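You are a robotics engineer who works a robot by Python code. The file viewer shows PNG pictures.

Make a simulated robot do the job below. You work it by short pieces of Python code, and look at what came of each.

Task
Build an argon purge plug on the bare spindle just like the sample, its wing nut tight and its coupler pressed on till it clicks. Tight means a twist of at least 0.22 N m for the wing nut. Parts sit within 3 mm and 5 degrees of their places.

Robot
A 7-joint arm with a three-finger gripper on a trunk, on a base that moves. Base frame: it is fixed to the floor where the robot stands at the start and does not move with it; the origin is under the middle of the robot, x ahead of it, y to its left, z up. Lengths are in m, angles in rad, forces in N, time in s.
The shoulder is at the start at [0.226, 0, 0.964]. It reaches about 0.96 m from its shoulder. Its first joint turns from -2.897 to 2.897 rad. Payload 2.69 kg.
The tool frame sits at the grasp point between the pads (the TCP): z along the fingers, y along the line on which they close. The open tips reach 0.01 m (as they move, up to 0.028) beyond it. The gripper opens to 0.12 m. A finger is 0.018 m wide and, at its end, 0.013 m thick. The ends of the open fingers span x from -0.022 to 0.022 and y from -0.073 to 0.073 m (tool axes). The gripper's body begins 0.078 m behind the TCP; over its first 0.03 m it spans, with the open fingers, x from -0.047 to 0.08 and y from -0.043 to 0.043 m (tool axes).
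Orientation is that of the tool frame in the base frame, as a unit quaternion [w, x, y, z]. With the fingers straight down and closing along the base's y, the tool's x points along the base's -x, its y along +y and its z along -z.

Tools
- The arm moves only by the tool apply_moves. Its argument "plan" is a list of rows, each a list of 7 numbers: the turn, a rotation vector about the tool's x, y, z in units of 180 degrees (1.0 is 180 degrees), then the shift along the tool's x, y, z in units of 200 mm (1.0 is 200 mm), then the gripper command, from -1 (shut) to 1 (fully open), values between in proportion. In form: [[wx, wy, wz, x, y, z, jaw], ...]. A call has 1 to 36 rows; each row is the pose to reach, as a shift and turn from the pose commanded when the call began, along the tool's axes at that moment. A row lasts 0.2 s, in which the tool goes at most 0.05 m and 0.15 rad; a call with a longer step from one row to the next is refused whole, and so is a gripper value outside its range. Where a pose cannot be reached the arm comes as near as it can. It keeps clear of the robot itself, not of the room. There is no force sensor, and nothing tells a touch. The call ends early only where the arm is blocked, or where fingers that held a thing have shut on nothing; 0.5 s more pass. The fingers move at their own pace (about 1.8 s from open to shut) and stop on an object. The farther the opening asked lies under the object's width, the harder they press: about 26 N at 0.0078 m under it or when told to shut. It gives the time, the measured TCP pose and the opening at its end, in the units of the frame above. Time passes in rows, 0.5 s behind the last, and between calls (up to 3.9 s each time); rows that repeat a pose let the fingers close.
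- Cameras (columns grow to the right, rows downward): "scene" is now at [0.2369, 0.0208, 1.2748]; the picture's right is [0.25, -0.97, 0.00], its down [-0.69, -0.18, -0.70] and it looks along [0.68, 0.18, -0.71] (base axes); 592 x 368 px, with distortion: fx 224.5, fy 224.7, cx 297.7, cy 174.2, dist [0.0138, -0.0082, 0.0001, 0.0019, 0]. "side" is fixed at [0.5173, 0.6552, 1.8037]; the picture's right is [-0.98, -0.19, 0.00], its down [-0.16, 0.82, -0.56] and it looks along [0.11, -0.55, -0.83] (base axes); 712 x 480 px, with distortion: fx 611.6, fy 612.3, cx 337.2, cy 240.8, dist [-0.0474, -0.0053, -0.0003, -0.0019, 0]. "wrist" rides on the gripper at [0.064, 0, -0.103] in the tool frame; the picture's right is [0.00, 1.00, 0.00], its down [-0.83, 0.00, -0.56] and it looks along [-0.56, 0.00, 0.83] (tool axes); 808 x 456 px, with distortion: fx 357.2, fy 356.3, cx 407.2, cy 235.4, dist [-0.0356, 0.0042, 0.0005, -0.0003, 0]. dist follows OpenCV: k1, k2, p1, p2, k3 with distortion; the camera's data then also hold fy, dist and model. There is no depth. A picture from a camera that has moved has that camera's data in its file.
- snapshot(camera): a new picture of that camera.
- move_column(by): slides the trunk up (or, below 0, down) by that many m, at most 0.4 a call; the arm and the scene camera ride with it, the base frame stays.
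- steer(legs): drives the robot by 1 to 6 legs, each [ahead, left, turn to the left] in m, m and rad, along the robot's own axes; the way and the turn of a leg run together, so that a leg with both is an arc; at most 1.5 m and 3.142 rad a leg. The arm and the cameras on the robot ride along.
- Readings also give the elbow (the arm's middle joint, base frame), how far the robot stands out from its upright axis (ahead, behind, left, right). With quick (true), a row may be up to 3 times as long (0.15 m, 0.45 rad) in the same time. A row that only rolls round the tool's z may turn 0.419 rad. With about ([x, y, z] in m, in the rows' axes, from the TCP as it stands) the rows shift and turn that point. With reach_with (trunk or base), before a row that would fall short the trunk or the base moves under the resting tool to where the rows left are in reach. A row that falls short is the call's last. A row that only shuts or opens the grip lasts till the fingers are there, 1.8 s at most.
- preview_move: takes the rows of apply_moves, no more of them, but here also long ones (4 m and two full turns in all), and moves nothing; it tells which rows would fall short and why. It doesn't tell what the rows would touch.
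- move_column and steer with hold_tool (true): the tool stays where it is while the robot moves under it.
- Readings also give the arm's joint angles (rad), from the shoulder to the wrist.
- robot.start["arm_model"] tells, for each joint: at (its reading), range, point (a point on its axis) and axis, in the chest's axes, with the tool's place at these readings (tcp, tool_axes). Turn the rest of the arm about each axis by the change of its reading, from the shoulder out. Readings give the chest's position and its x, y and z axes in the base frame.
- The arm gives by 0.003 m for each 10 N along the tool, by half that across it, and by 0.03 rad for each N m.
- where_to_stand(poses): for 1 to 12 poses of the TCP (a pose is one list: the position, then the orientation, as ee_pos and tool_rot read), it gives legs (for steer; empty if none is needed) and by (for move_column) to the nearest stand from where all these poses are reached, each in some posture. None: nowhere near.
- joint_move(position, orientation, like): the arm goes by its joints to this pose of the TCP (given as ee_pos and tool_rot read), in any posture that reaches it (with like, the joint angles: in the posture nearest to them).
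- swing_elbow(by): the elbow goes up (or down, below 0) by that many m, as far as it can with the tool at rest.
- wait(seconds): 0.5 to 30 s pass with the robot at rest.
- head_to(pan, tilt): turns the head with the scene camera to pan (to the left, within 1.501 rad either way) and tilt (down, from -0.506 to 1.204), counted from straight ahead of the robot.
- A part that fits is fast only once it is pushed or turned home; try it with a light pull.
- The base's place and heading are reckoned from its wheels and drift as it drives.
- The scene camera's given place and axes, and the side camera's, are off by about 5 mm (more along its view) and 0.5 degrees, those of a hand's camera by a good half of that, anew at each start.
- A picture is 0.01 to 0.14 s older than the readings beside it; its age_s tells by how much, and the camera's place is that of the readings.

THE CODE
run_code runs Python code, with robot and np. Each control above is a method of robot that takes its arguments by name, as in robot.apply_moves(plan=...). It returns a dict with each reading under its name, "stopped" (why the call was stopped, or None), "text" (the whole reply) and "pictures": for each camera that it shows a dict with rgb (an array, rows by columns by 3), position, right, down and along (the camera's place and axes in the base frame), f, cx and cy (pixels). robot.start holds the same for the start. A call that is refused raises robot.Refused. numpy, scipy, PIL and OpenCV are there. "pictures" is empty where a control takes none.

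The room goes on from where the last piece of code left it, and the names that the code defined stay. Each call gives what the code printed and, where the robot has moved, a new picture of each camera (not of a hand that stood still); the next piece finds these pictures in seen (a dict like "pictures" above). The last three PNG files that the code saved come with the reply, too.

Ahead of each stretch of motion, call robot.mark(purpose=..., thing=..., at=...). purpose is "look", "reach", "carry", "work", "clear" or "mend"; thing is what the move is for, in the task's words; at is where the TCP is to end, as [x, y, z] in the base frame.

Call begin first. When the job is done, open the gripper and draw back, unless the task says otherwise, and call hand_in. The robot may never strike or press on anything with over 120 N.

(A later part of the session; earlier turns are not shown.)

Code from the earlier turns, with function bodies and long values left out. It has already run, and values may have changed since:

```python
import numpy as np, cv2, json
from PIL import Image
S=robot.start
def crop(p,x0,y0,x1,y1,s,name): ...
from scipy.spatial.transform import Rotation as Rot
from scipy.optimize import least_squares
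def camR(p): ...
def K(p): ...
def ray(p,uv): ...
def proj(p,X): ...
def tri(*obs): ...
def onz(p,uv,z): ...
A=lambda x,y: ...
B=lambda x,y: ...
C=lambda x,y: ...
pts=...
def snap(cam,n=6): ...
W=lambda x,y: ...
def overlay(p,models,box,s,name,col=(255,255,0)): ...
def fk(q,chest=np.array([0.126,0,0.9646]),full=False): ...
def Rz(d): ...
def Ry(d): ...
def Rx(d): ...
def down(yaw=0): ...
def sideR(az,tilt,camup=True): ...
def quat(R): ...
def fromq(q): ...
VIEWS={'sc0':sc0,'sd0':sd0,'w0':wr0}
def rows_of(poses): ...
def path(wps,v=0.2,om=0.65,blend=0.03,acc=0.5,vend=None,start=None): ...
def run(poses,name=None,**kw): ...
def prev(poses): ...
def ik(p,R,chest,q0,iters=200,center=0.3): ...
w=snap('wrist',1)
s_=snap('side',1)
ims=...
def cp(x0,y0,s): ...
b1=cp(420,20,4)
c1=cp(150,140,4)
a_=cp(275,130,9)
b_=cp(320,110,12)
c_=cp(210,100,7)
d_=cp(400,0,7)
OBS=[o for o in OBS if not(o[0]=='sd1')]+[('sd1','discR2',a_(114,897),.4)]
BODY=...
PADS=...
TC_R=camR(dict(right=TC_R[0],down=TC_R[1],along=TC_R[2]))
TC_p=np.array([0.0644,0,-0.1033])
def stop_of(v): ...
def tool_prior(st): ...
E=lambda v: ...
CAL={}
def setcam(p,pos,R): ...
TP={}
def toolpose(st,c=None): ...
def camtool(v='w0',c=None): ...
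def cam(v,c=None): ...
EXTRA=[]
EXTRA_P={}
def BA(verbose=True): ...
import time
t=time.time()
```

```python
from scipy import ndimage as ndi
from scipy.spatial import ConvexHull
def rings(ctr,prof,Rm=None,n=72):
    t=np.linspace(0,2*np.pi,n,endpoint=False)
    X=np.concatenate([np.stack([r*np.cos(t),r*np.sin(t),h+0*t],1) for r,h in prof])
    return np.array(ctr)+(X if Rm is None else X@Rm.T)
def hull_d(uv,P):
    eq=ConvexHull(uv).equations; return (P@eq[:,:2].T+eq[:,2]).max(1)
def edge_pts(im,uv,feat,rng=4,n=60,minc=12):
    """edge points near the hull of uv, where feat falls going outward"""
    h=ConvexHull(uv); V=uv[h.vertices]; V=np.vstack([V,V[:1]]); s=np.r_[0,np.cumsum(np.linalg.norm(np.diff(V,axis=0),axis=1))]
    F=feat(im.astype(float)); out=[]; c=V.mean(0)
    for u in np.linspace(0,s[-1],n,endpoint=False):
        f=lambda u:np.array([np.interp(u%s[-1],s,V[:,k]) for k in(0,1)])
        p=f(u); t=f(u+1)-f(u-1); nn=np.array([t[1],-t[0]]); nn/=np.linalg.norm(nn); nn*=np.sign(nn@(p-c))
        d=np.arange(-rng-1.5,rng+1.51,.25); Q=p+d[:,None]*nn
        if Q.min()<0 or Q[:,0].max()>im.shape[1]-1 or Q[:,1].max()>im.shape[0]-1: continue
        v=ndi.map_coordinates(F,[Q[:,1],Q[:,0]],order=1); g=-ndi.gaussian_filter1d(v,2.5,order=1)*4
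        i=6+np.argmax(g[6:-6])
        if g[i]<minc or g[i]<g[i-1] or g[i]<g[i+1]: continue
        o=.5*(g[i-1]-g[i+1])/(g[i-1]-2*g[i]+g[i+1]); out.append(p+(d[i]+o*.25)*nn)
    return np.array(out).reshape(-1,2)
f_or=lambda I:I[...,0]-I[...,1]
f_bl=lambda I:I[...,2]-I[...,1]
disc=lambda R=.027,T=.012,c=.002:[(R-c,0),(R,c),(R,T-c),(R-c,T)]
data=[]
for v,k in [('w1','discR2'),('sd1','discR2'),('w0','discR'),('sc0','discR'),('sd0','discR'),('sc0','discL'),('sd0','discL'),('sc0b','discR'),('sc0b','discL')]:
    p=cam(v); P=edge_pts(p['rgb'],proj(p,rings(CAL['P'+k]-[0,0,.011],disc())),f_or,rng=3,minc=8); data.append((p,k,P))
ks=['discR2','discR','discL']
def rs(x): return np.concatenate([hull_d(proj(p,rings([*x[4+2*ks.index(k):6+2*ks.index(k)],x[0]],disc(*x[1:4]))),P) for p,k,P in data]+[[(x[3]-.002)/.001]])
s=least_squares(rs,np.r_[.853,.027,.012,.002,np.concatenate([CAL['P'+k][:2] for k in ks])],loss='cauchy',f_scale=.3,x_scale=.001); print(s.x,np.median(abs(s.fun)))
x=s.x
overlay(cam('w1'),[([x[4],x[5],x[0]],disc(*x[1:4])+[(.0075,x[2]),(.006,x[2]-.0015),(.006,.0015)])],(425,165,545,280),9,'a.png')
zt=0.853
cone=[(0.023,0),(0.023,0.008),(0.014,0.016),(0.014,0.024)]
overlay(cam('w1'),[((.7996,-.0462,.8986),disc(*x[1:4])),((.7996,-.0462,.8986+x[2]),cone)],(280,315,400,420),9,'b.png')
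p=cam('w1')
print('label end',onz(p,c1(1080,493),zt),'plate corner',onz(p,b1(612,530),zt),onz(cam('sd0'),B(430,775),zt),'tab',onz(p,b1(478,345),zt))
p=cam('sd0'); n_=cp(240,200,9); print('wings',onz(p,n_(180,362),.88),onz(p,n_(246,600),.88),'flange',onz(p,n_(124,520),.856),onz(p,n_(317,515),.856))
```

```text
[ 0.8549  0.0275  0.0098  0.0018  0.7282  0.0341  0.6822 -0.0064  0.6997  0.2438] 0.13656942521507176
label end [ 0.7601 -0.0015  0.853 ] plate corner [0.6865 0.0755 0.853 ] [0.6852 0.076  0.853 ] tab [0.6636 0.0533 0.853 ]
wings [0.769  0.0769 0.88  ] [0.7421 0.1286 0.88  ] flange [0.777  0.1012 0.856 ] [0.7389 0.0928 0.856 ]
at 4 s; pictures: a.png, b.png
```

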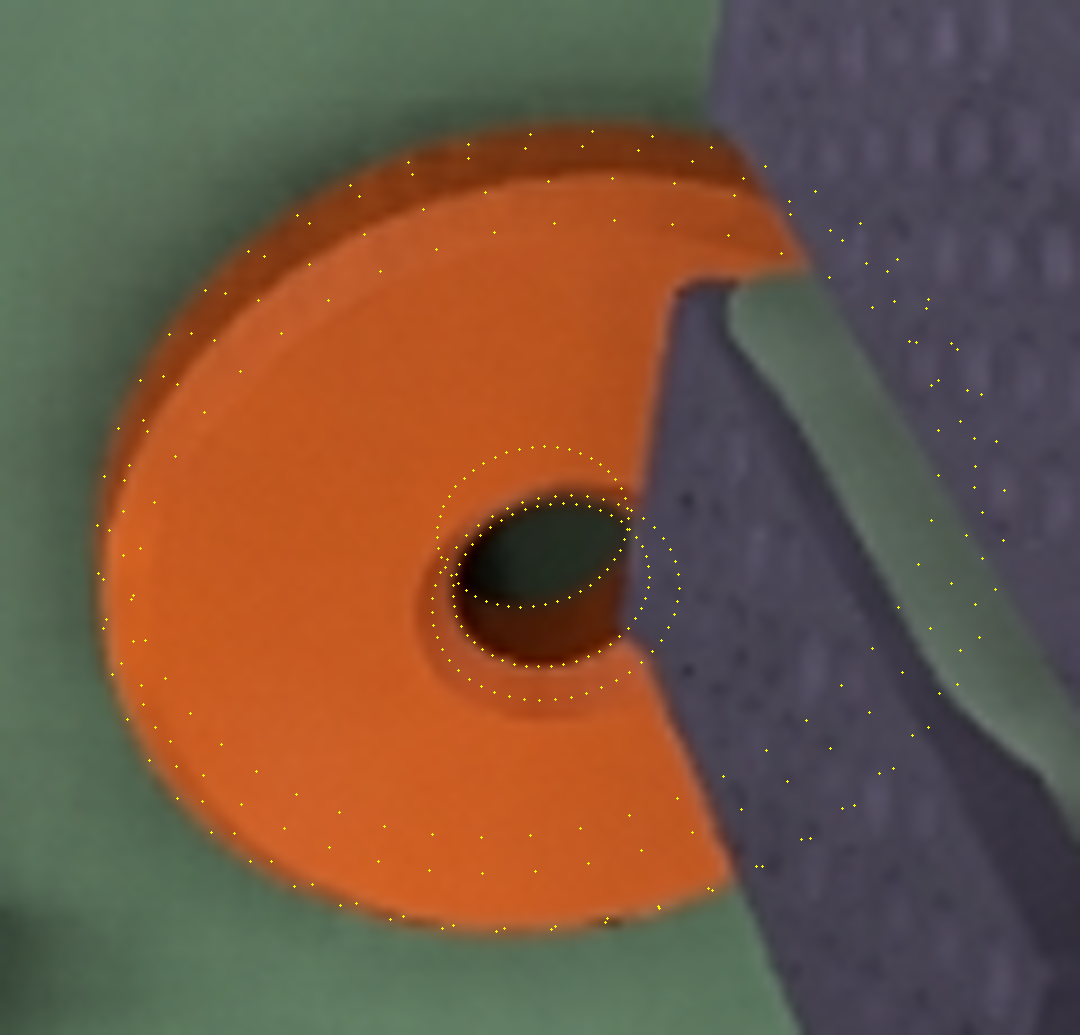

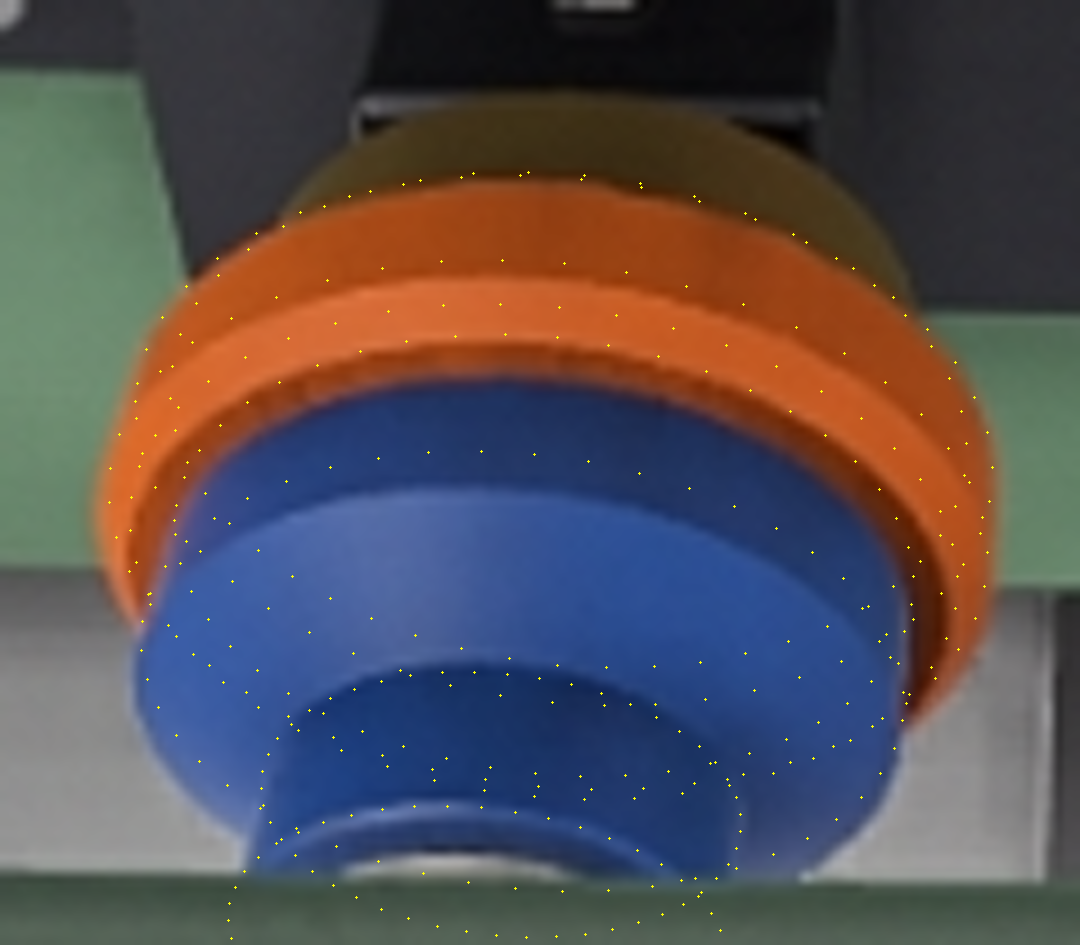

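```python
robot.mark(purpose='reach',thing='first orange seal disc',at=[0.7283,0.0341,0.883])
pp=path([((0.7283,0.0341,0.918),down(18),0.07),((0.7283,0.0341,0.898),down(18),0.07)],v=.12,blend=.015)
r=run(pp,'2')
overlay(cam('w2'),[([x[4],x[5],x[0]],disc(*x[1:4])+[(.0075,x[2]),(.006,x[2]-.0015),(.006,.0015)])],(270,80,560,320),4,'a.png')
crop(VIEWS['w2'],500,0,808,300,4,'b.png')
crop(VIEWS['w2'],60,180,400,430,4,'c.png')
```

```text
2 rows 6 stopped None | cmd [0.7283 0.0341 0.898 ] err [-0.0009  0.0017  0.0004] rot err [-0.0056 -0.0029 -0.0049] grip 0.0697
   q [0.833, 1.826, -1.52, 1.759, 1.829, -1.573, 0.623] elbow [0.4846, -0.2327, 1.1239] chest z 1.0335 t 6.0
at 6 s; pictures: scene, wrist, side, a.png, b.png, c.png
```

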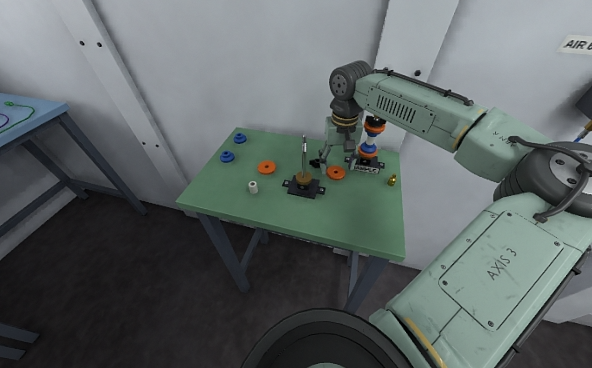

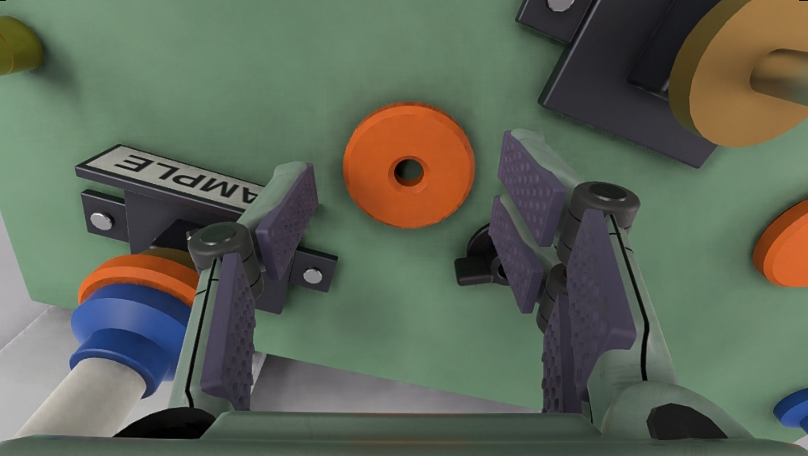

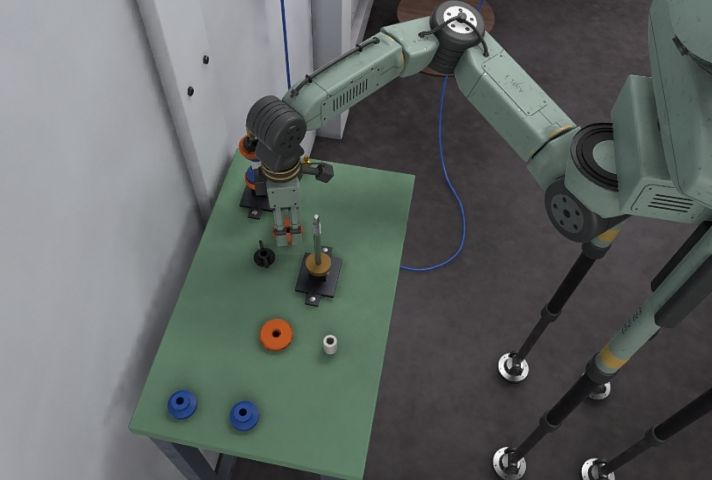

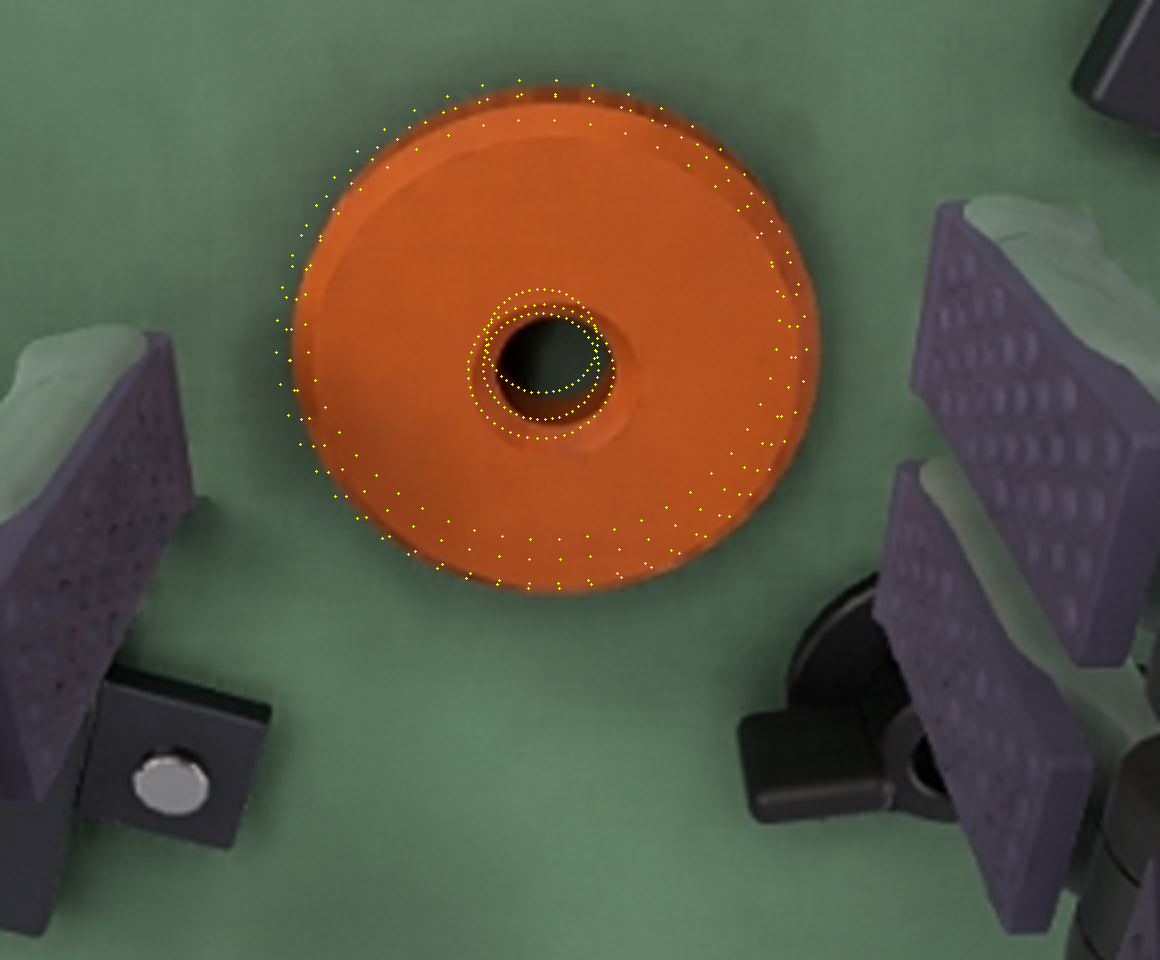

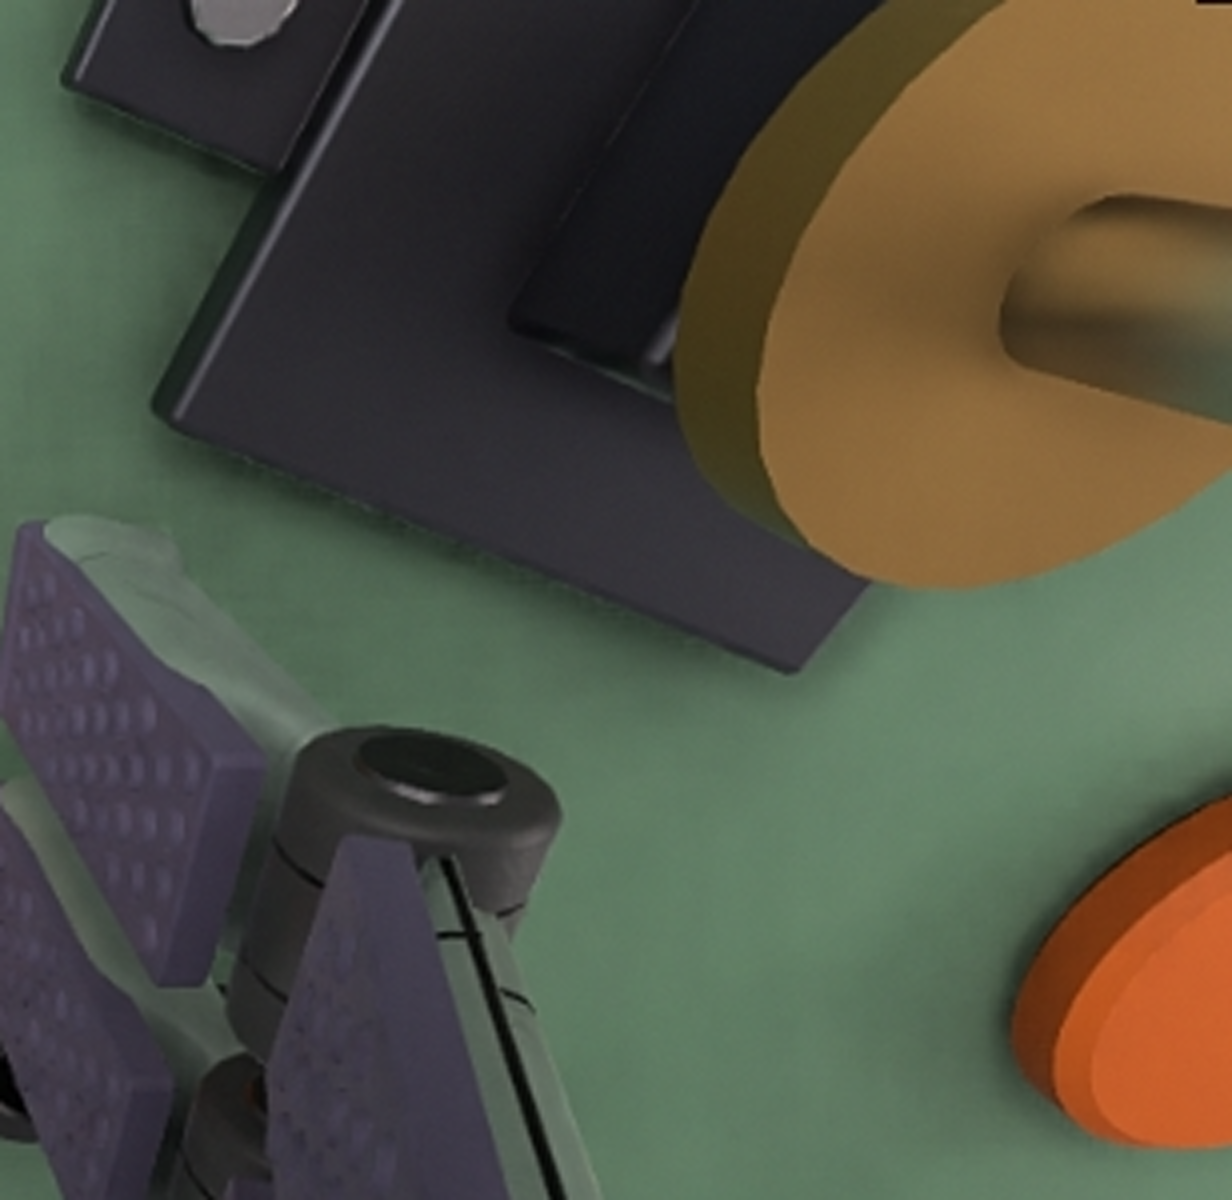

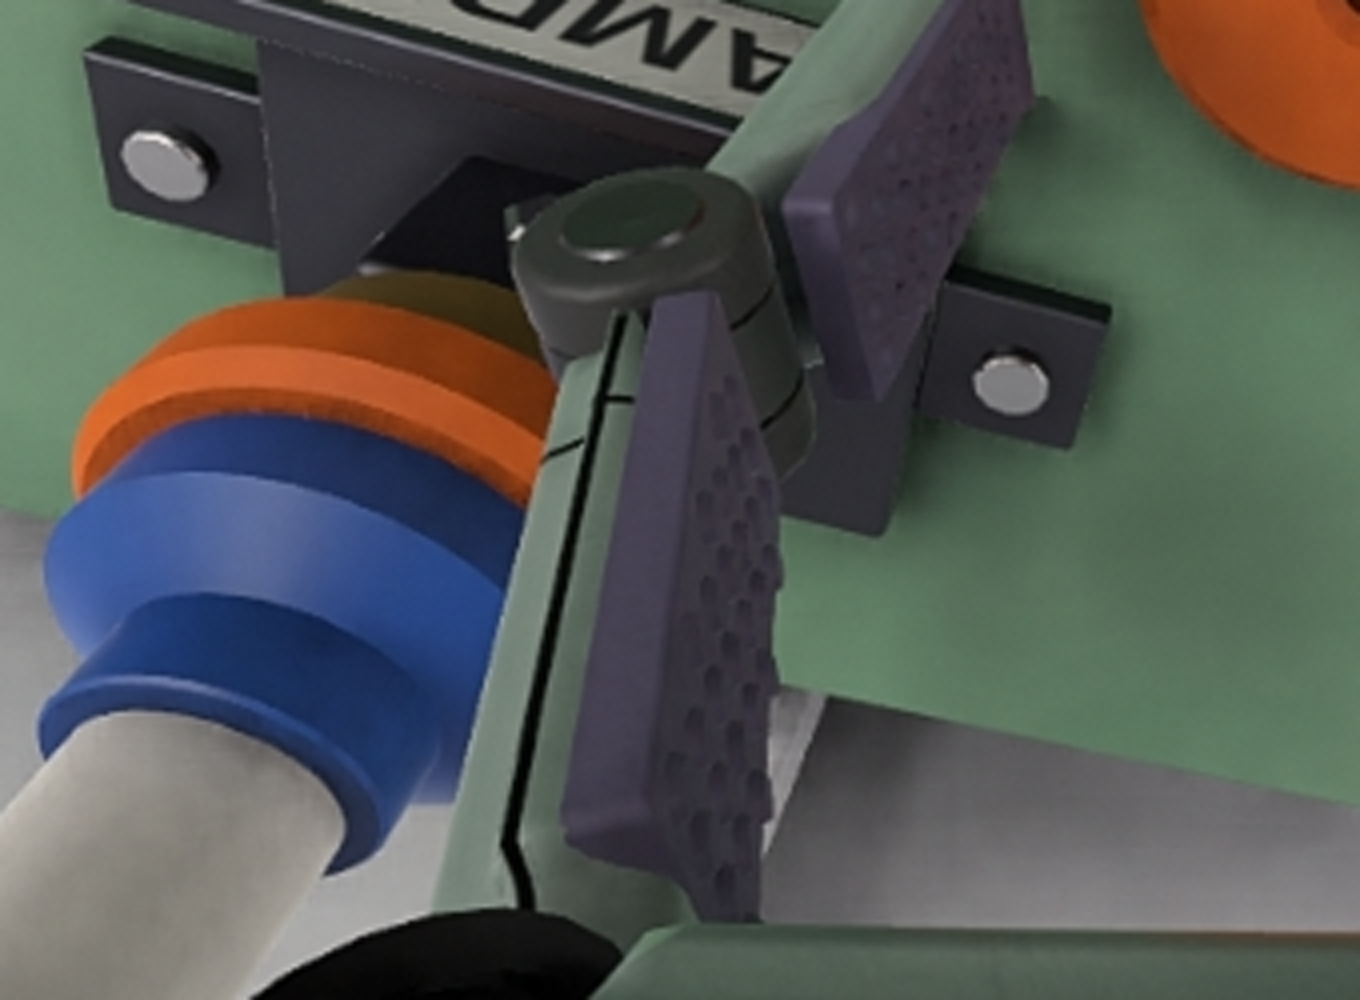

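```python
a2=cp(270,80,4); b2=cp(500,0,4); c2=cp(60,180,4)
OBS+=[('w2','discR2',a2(556,371),.5),('w2','s_screwL',a2(171,785),.4),('w2','s_screwR',c2(165,166),.4),('w2','screwR',b2(245,-2),1.2),('w2','plc',b2(177,420),.6),('w1','plc',b1(631,540),.6),('w2','tabc',b2(80,80),.6),('w1','tabc',b1(492,346),.6)]
PADS+=[('w2',0,1,-1,a2(169,333)),('w2',0,-1,-1,a2(195,500)),('w2',1,1,1,a2(939,202)),('w2',1,-1,1,a2(910,390)),('w2',-1,1,1,a2(897,462)),('w2',-1,-1,1,a2(873,614))]
CIRC=[('w1','sp_flange','rf',[b1(*u) for u in [(1063,450),(1080,530),(1140,577),(1210,586),(1300,568),(1380,530),(1090,340),(1160,240),(1260,152),(1400,101),(1500,116)]]),
('w2','sp_flange','rf',[b2(*u) for u in [(757,390),(775,500),(850,570),(950,590),(1060,571),(1180,510),(785,265),(860,140),(950,42)]])]
EXTRA_P['rf']=np.array([.02])
def circ_res(c):
    r=[]
    for v,k,rk,uvs in CIRC:
        p=cam(v,c); X=c['P'+k]; n=cv2.undistortPoints(np.array([uvs],float),K(p),np.array(p['dist'],float)).reshape(-1,2)
        d=np.c_[n,np.ones(len(n))]@camR(p); Q=p['position']+d*((X[2]-p['position'][2])/d[:,2])[:,None]
        r.append((np.linalg.norm(Q[:,:2]-X[:2],axis=1)-c[rk][0])/.0003)
    return np.concatenate(r)
EXTRA.append(circ_res)
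OBS=[o for o in OBS if not (o[0]=='w1' and o[1]=='sp_flange')]
BA()
disc2=[(.028,0.0025),(.028,.0095),(.0255,.012),(.008,.012),(.006,.010),(.006,.002)]
overlay(cam('w2'),[(CAL['PdiscR2']-[0,0,.010],disc2),(CAL['PdiscL']-[0,0,.010],disc2)],(330,90,808,300),3,'a.png')
print(toolpose('2'))
print('plate bottom',tri((cam('w1'),b1(611,528)),(cam('w2'),b2(152,406)),(cam('sd0'),B(430,775))))
```

```text
big w1 discR2 [ 0.4627 -1.8819]
  big w2 screwR [ 0.6638 -4.2328]
  pad w0 1 -1 [-0.6642  1.2559]
cost 40.60499867665912 145
Pcone_far [0.8164 0.3906 0.873 ] +- [0.0012 0.0012 0.0015]
Pcone_near [0.715  0.3892 0.873 ] +- [0.001  0.0011 0.0015]
Pcoupler [ 0.7274 -0.1238  0.8898] +- [0.0006 0.0005 0.0009]
PdiscL [0.6983 0.2451 0.8617] +- [0.0008 0.0008 0.001 ]
PdiscR [ 0.6816 -0.0062  0.8617] +- [0.0007 0.0005 0.001 ]
PdiscR2 [0.7279 0.0353 0.8617] +- [0.0006 0.0004 0.001 ]
Pnut [0.7575 0.0986 0.8694] +- [0.0014 0.0011 0.0019]
Pplc [0.6861 0.0777 0.8543] +- [0.0006 0.0008 0.0018]
Ps_screwL [0.8008 0.0068 0.857 ] +- [0.0007 0.0004 0.0009]
Ps_screwR [ 0.8    -0.0973  0.8569] +- [0.0007 0.0005 0.0009]
Ps_top [ 0.7995 -0.0446  1.0598] +- [0.0014 0.0012 0.0014]
PscrewL [0.6528 0.1681 0.8569] +- [0.0006 0.0007 0.0009]
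PscrewR [0.6519 0.0642 0.857 ] +- [0.0005 0.0005 0.0009]
Psp_flange [0.6523 0.1162 0.895 ] +- [0.0005 0.0005 0.0008]
Psp_top [0.6523 0.1162 1.0325] +- [0.0005 0.0006 0.0013]
Pspacer [0.6051 0.25   0.8805] +- [0.0008 0.0009 0.0013]
Ptabc [0.6632 0.0557 0.8516] +- [0.0006 0.0007 0.0019]
T0 [ 0.      0.0001 -0.0002 -0.0002 -0.     -0.0005] +- [0.0004 0.0004 0.0004 0.0013 0.0013 0.0011]
T1 [ 0.0004  0.0002  0.0005  0.0009 -0.0008  0.0003] +- [0.0003 0.0003 0.0003 0.0014 0.0013 0.0012]
T2 [-0.0005 -0.0004 -0.     -0.0002  0.0006  0.0001] +- [0.0004 0.0003 0.0003 0.0014 0.0015 0.0012]
body [ 0.0169  0.0425 -0.0934 -0.1294] +- [0.0002 0.001  0.0017 0.0017]
pad [0.0129 0.009  0.0002] +- [0.0001 0.0001 0.0002]
rf [0.022] +- [0.0001]
sc [-0.0003  0.0026  0.0025  0.0048  0.0071 -0.0019] +- [0.0021 0.0023 0.0017 0.0036 0.0031 0.0022]
sd [-0.0002  0.0027  0.0007  0.0033 -0.0031 -0.0007] +- [0.0025 0.0031 0.0028 0.0027 0.0024 0.0016]
tipw0 [0.0097] +- [0.0005]
tipw1 [0.0235] +- [0.0006]
tipw2 [0.0249] +- [0.0006]
w [ 0.0005  0.0016  0.0041  0.0022 -0.0016  0.008 ] +- [0.0003 0.0004 0.0007 0.0021 0.0018 0.0011]
(array([0.7278, 0.0344, 0.8988]), array([[-0.9518, -0.3068,  0.0012],
       [-0.3068,  0.9518, -0.0047],
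       [ 0.0003, -0.0048, -1.    ]]))
plate bottom (array([0.6858, 0.0767, 0.8495]), [0.0005, 0.0004, 0.0008])
at 6 s; pictures: a.png
```

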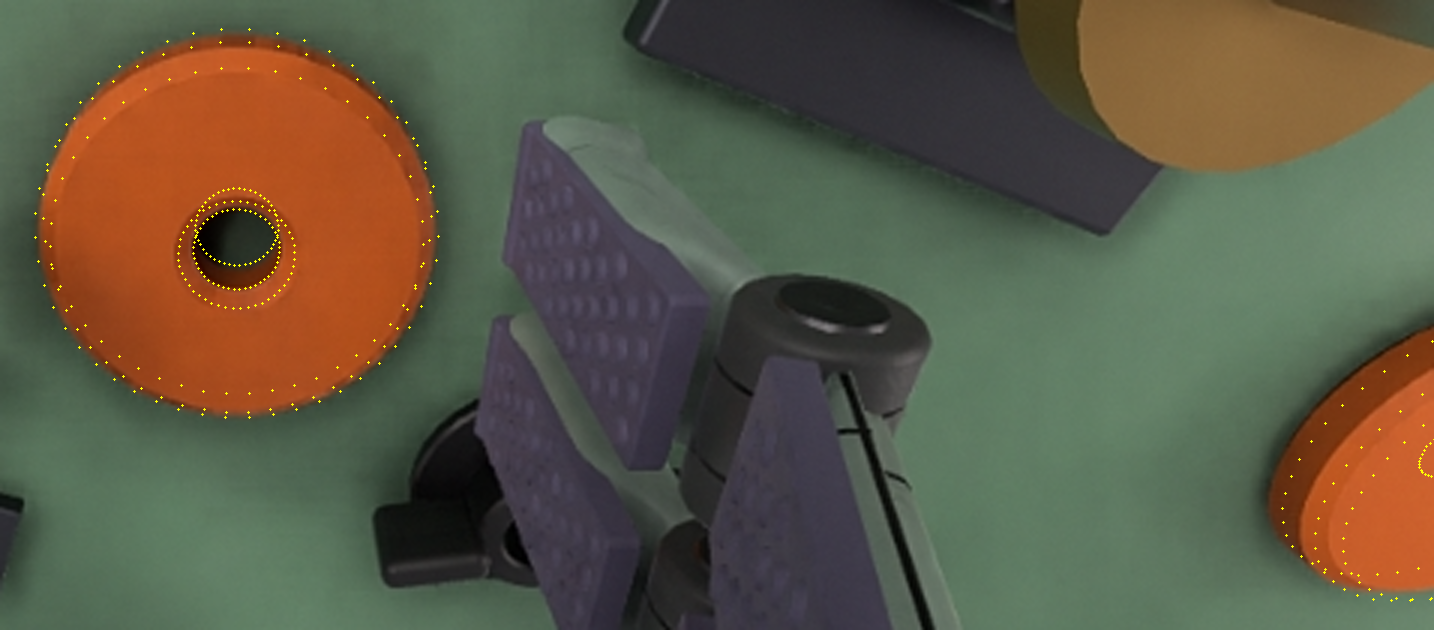

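```python
OBS=[o for o in OBS if not (o[0]=='w2' and o[1]=='screwR')]
g=np.array([0.7285,0.035,0.879])
robot.mark(purpose='reach',thing='first orange seal disc',at=g.tolist())
pp=path([(g,down(18),0.07)],v=.06)+[(g,down(18),0.049)]
r=run(pp,'3')
disc2=[(.028,0.0025),(.028,.0095),(.0255,.012),(.008,.012),(.006,.010),(.006,.002)]
overlay(cam('w3'),[((.7281,.0353,.850),disc2)],(270,80,560,320),4,'a.png')
```

```text
3 rows 4 stopped None | cmd [0.7285 0.035  0.879 ] err [0.0008 0.0009 0.0008] rot err [-0.0017 -0.0023  0.0033] grip 0.055
   q [0.833, 1.798, -1.543, 1.773, 1.796, -1.553, 0.625] elbow [0.4895, -0.2357, 1.1124] chest z 1.0335 t 8.0
at 8 s; pictures: scene, wrist, side, a.png
```

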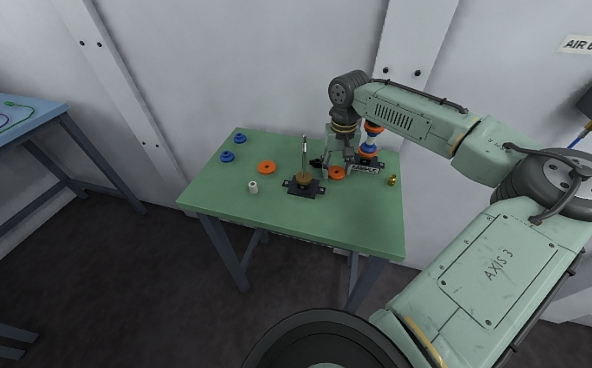

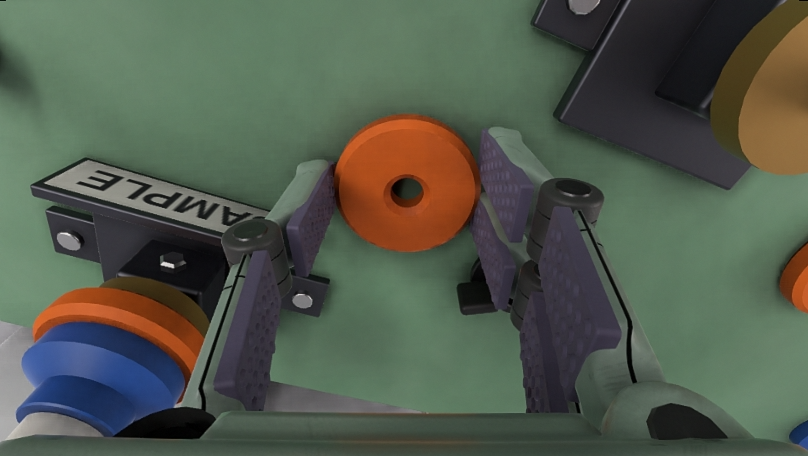

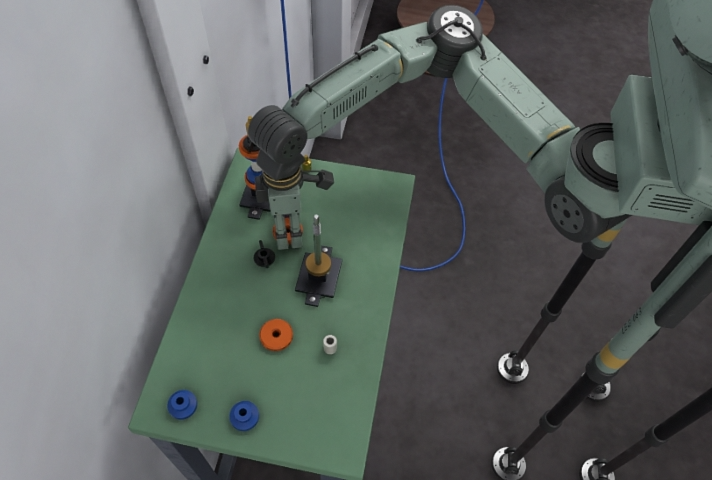

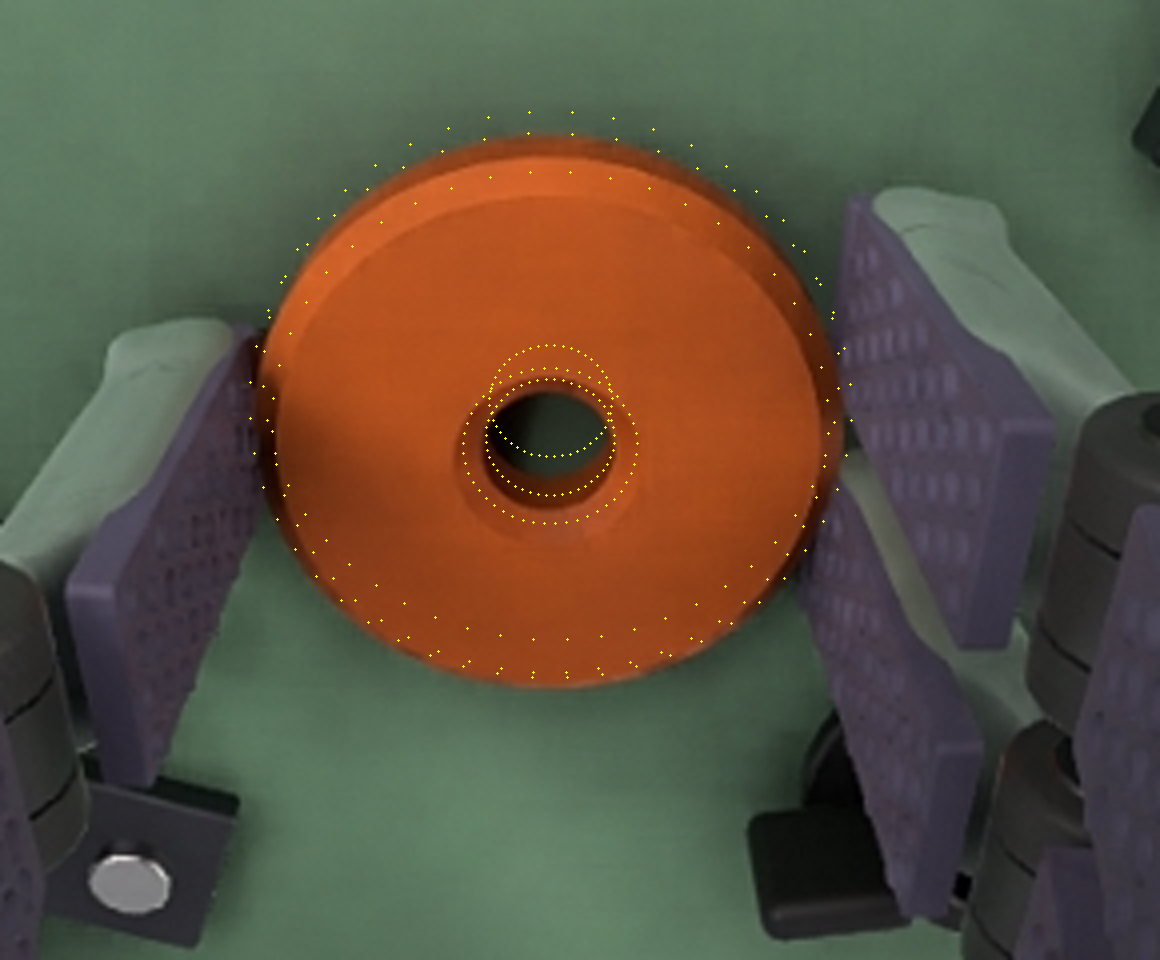

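```python
SP=np.array([0.6523,0.1162])
robot.mark(purpose='carry',thing='first orange seal disc',at=[*SP.tolist(),0.963])
pp=path([((0.724,0.039,1.03),down(18),.049),((0.70,0.066,1.082),down(18),.049),((SP[0]-.0005,SP[1]-.001,1.078),down(18),.049)],v=.18,blend=.03)
prev(pp)
r=run(pp,'4')
crop(VIEWS['w4'],270,20,560,280,4,'a.png')
crop(VIEWS['sd4'],270,120,370,290,7,'b.png')
crop(VIEWS['sc4'],265,75,345,195,9,'c.png')
```

```text
every row is in reach
4 rows 11 stopped None | cmd [0.6518 0.1152 1.078 ] err [ 0.0008  0.0004 -0.0008] rot err [-0.0017 -0.0023  0.0033] grip 0.055
   q [0.728, 2.037, -1.204, 1.723, 2.101, -1.826, 0.833] elbow [0.4818, -0.1838, 1.2055] chest z 1.0336 t 10.7
at 11 s; pictures: scene, wrist, side, a.png, b.png, c.png
```

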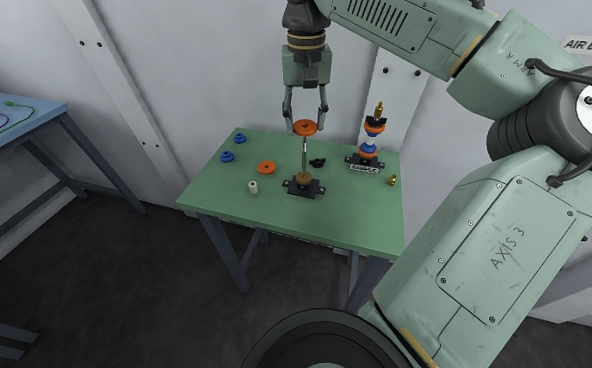

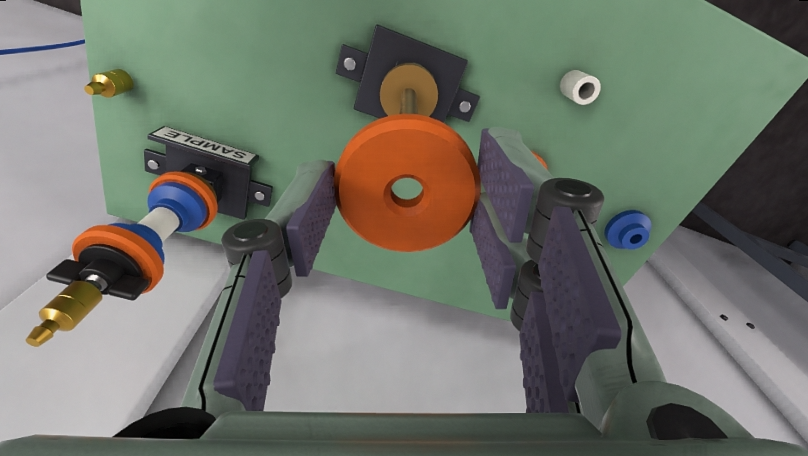

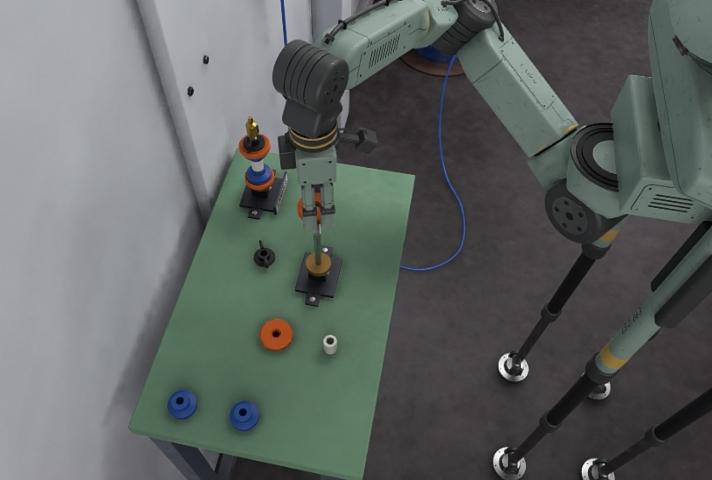

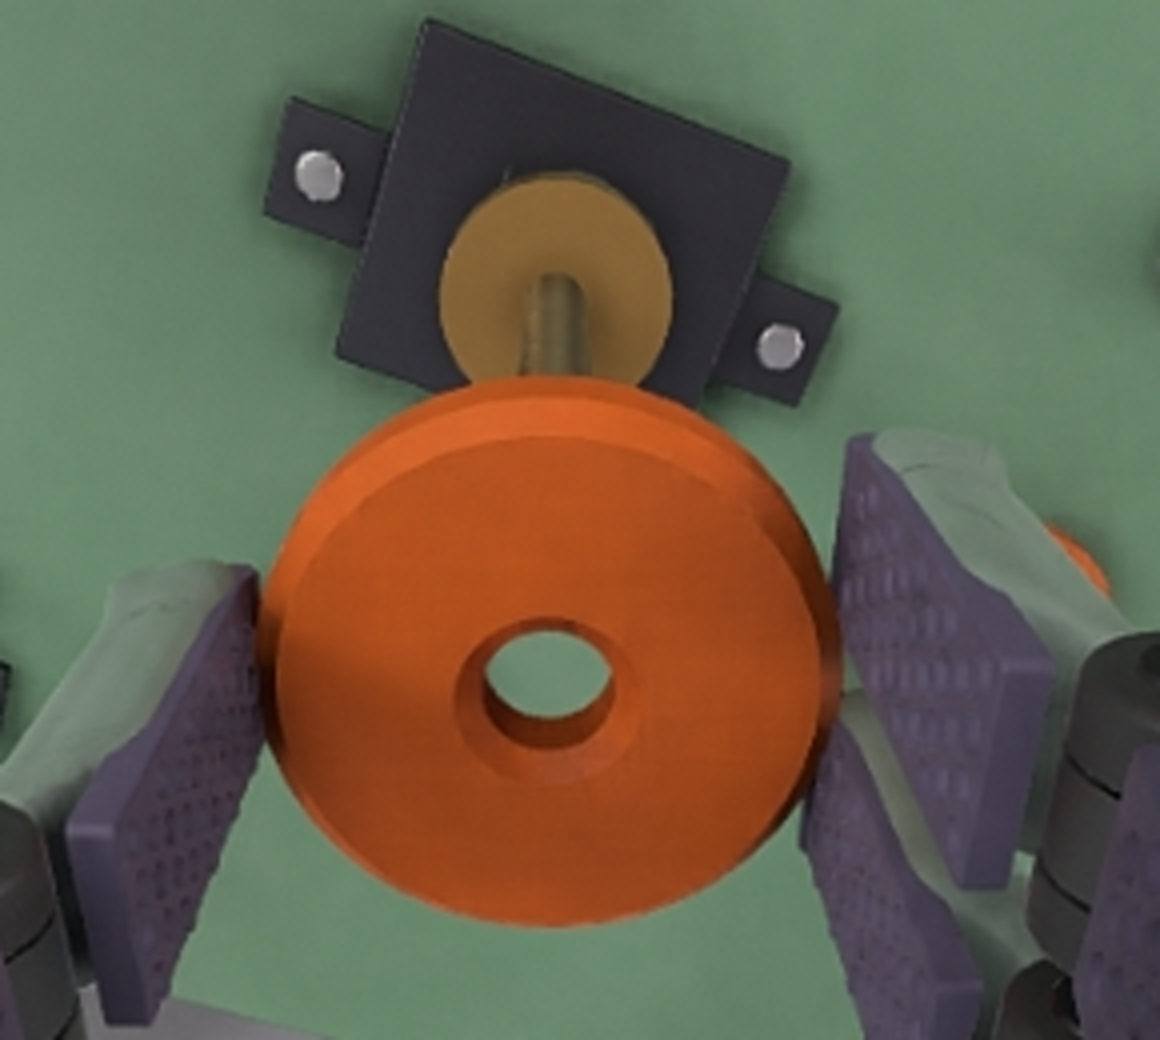

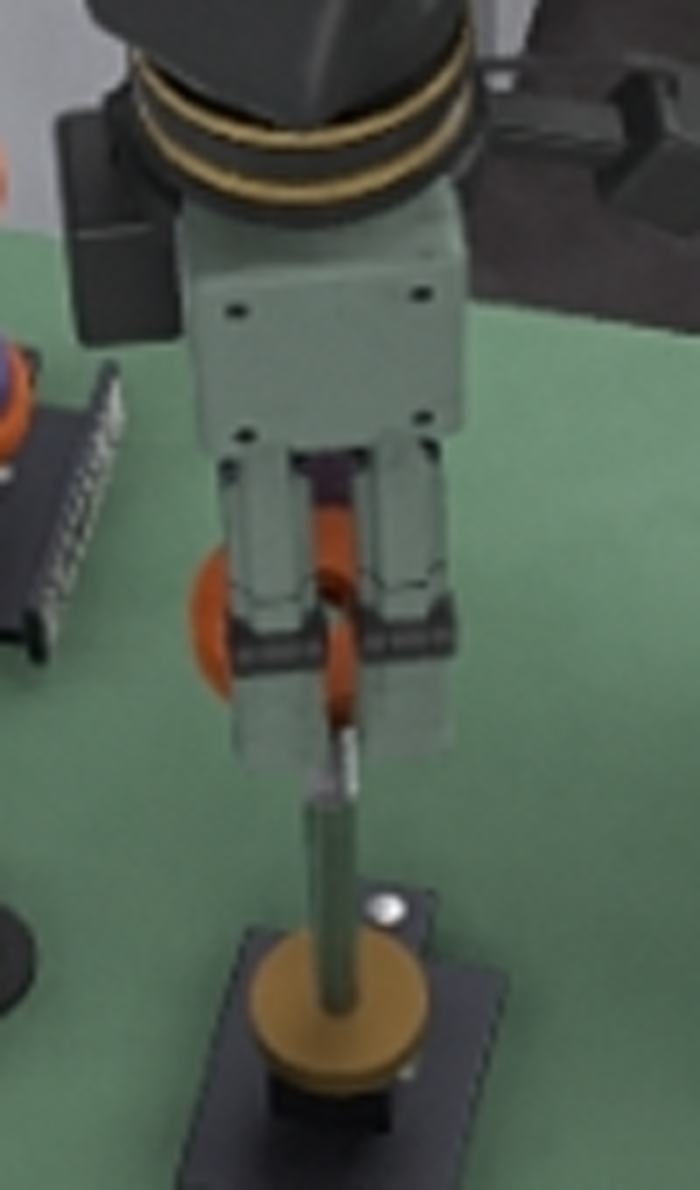

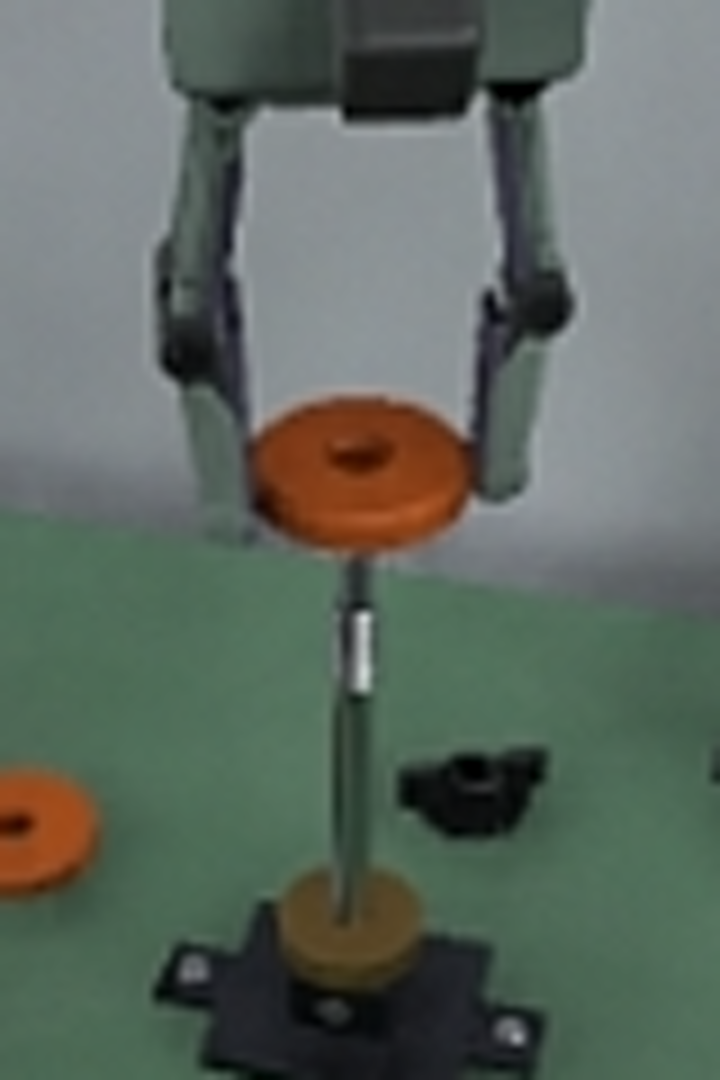

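```python
crop(VIEWS['w4'],15,115,285,355,5,'a.png')
crop(VIEWS['w4'],540,55,670,260,6,'b.png')
crop(VIEWS['w4'],70,55,150,110,10,'c.png')
```

```text
at 11 s; pictures: a.png, b.png, c.png
```

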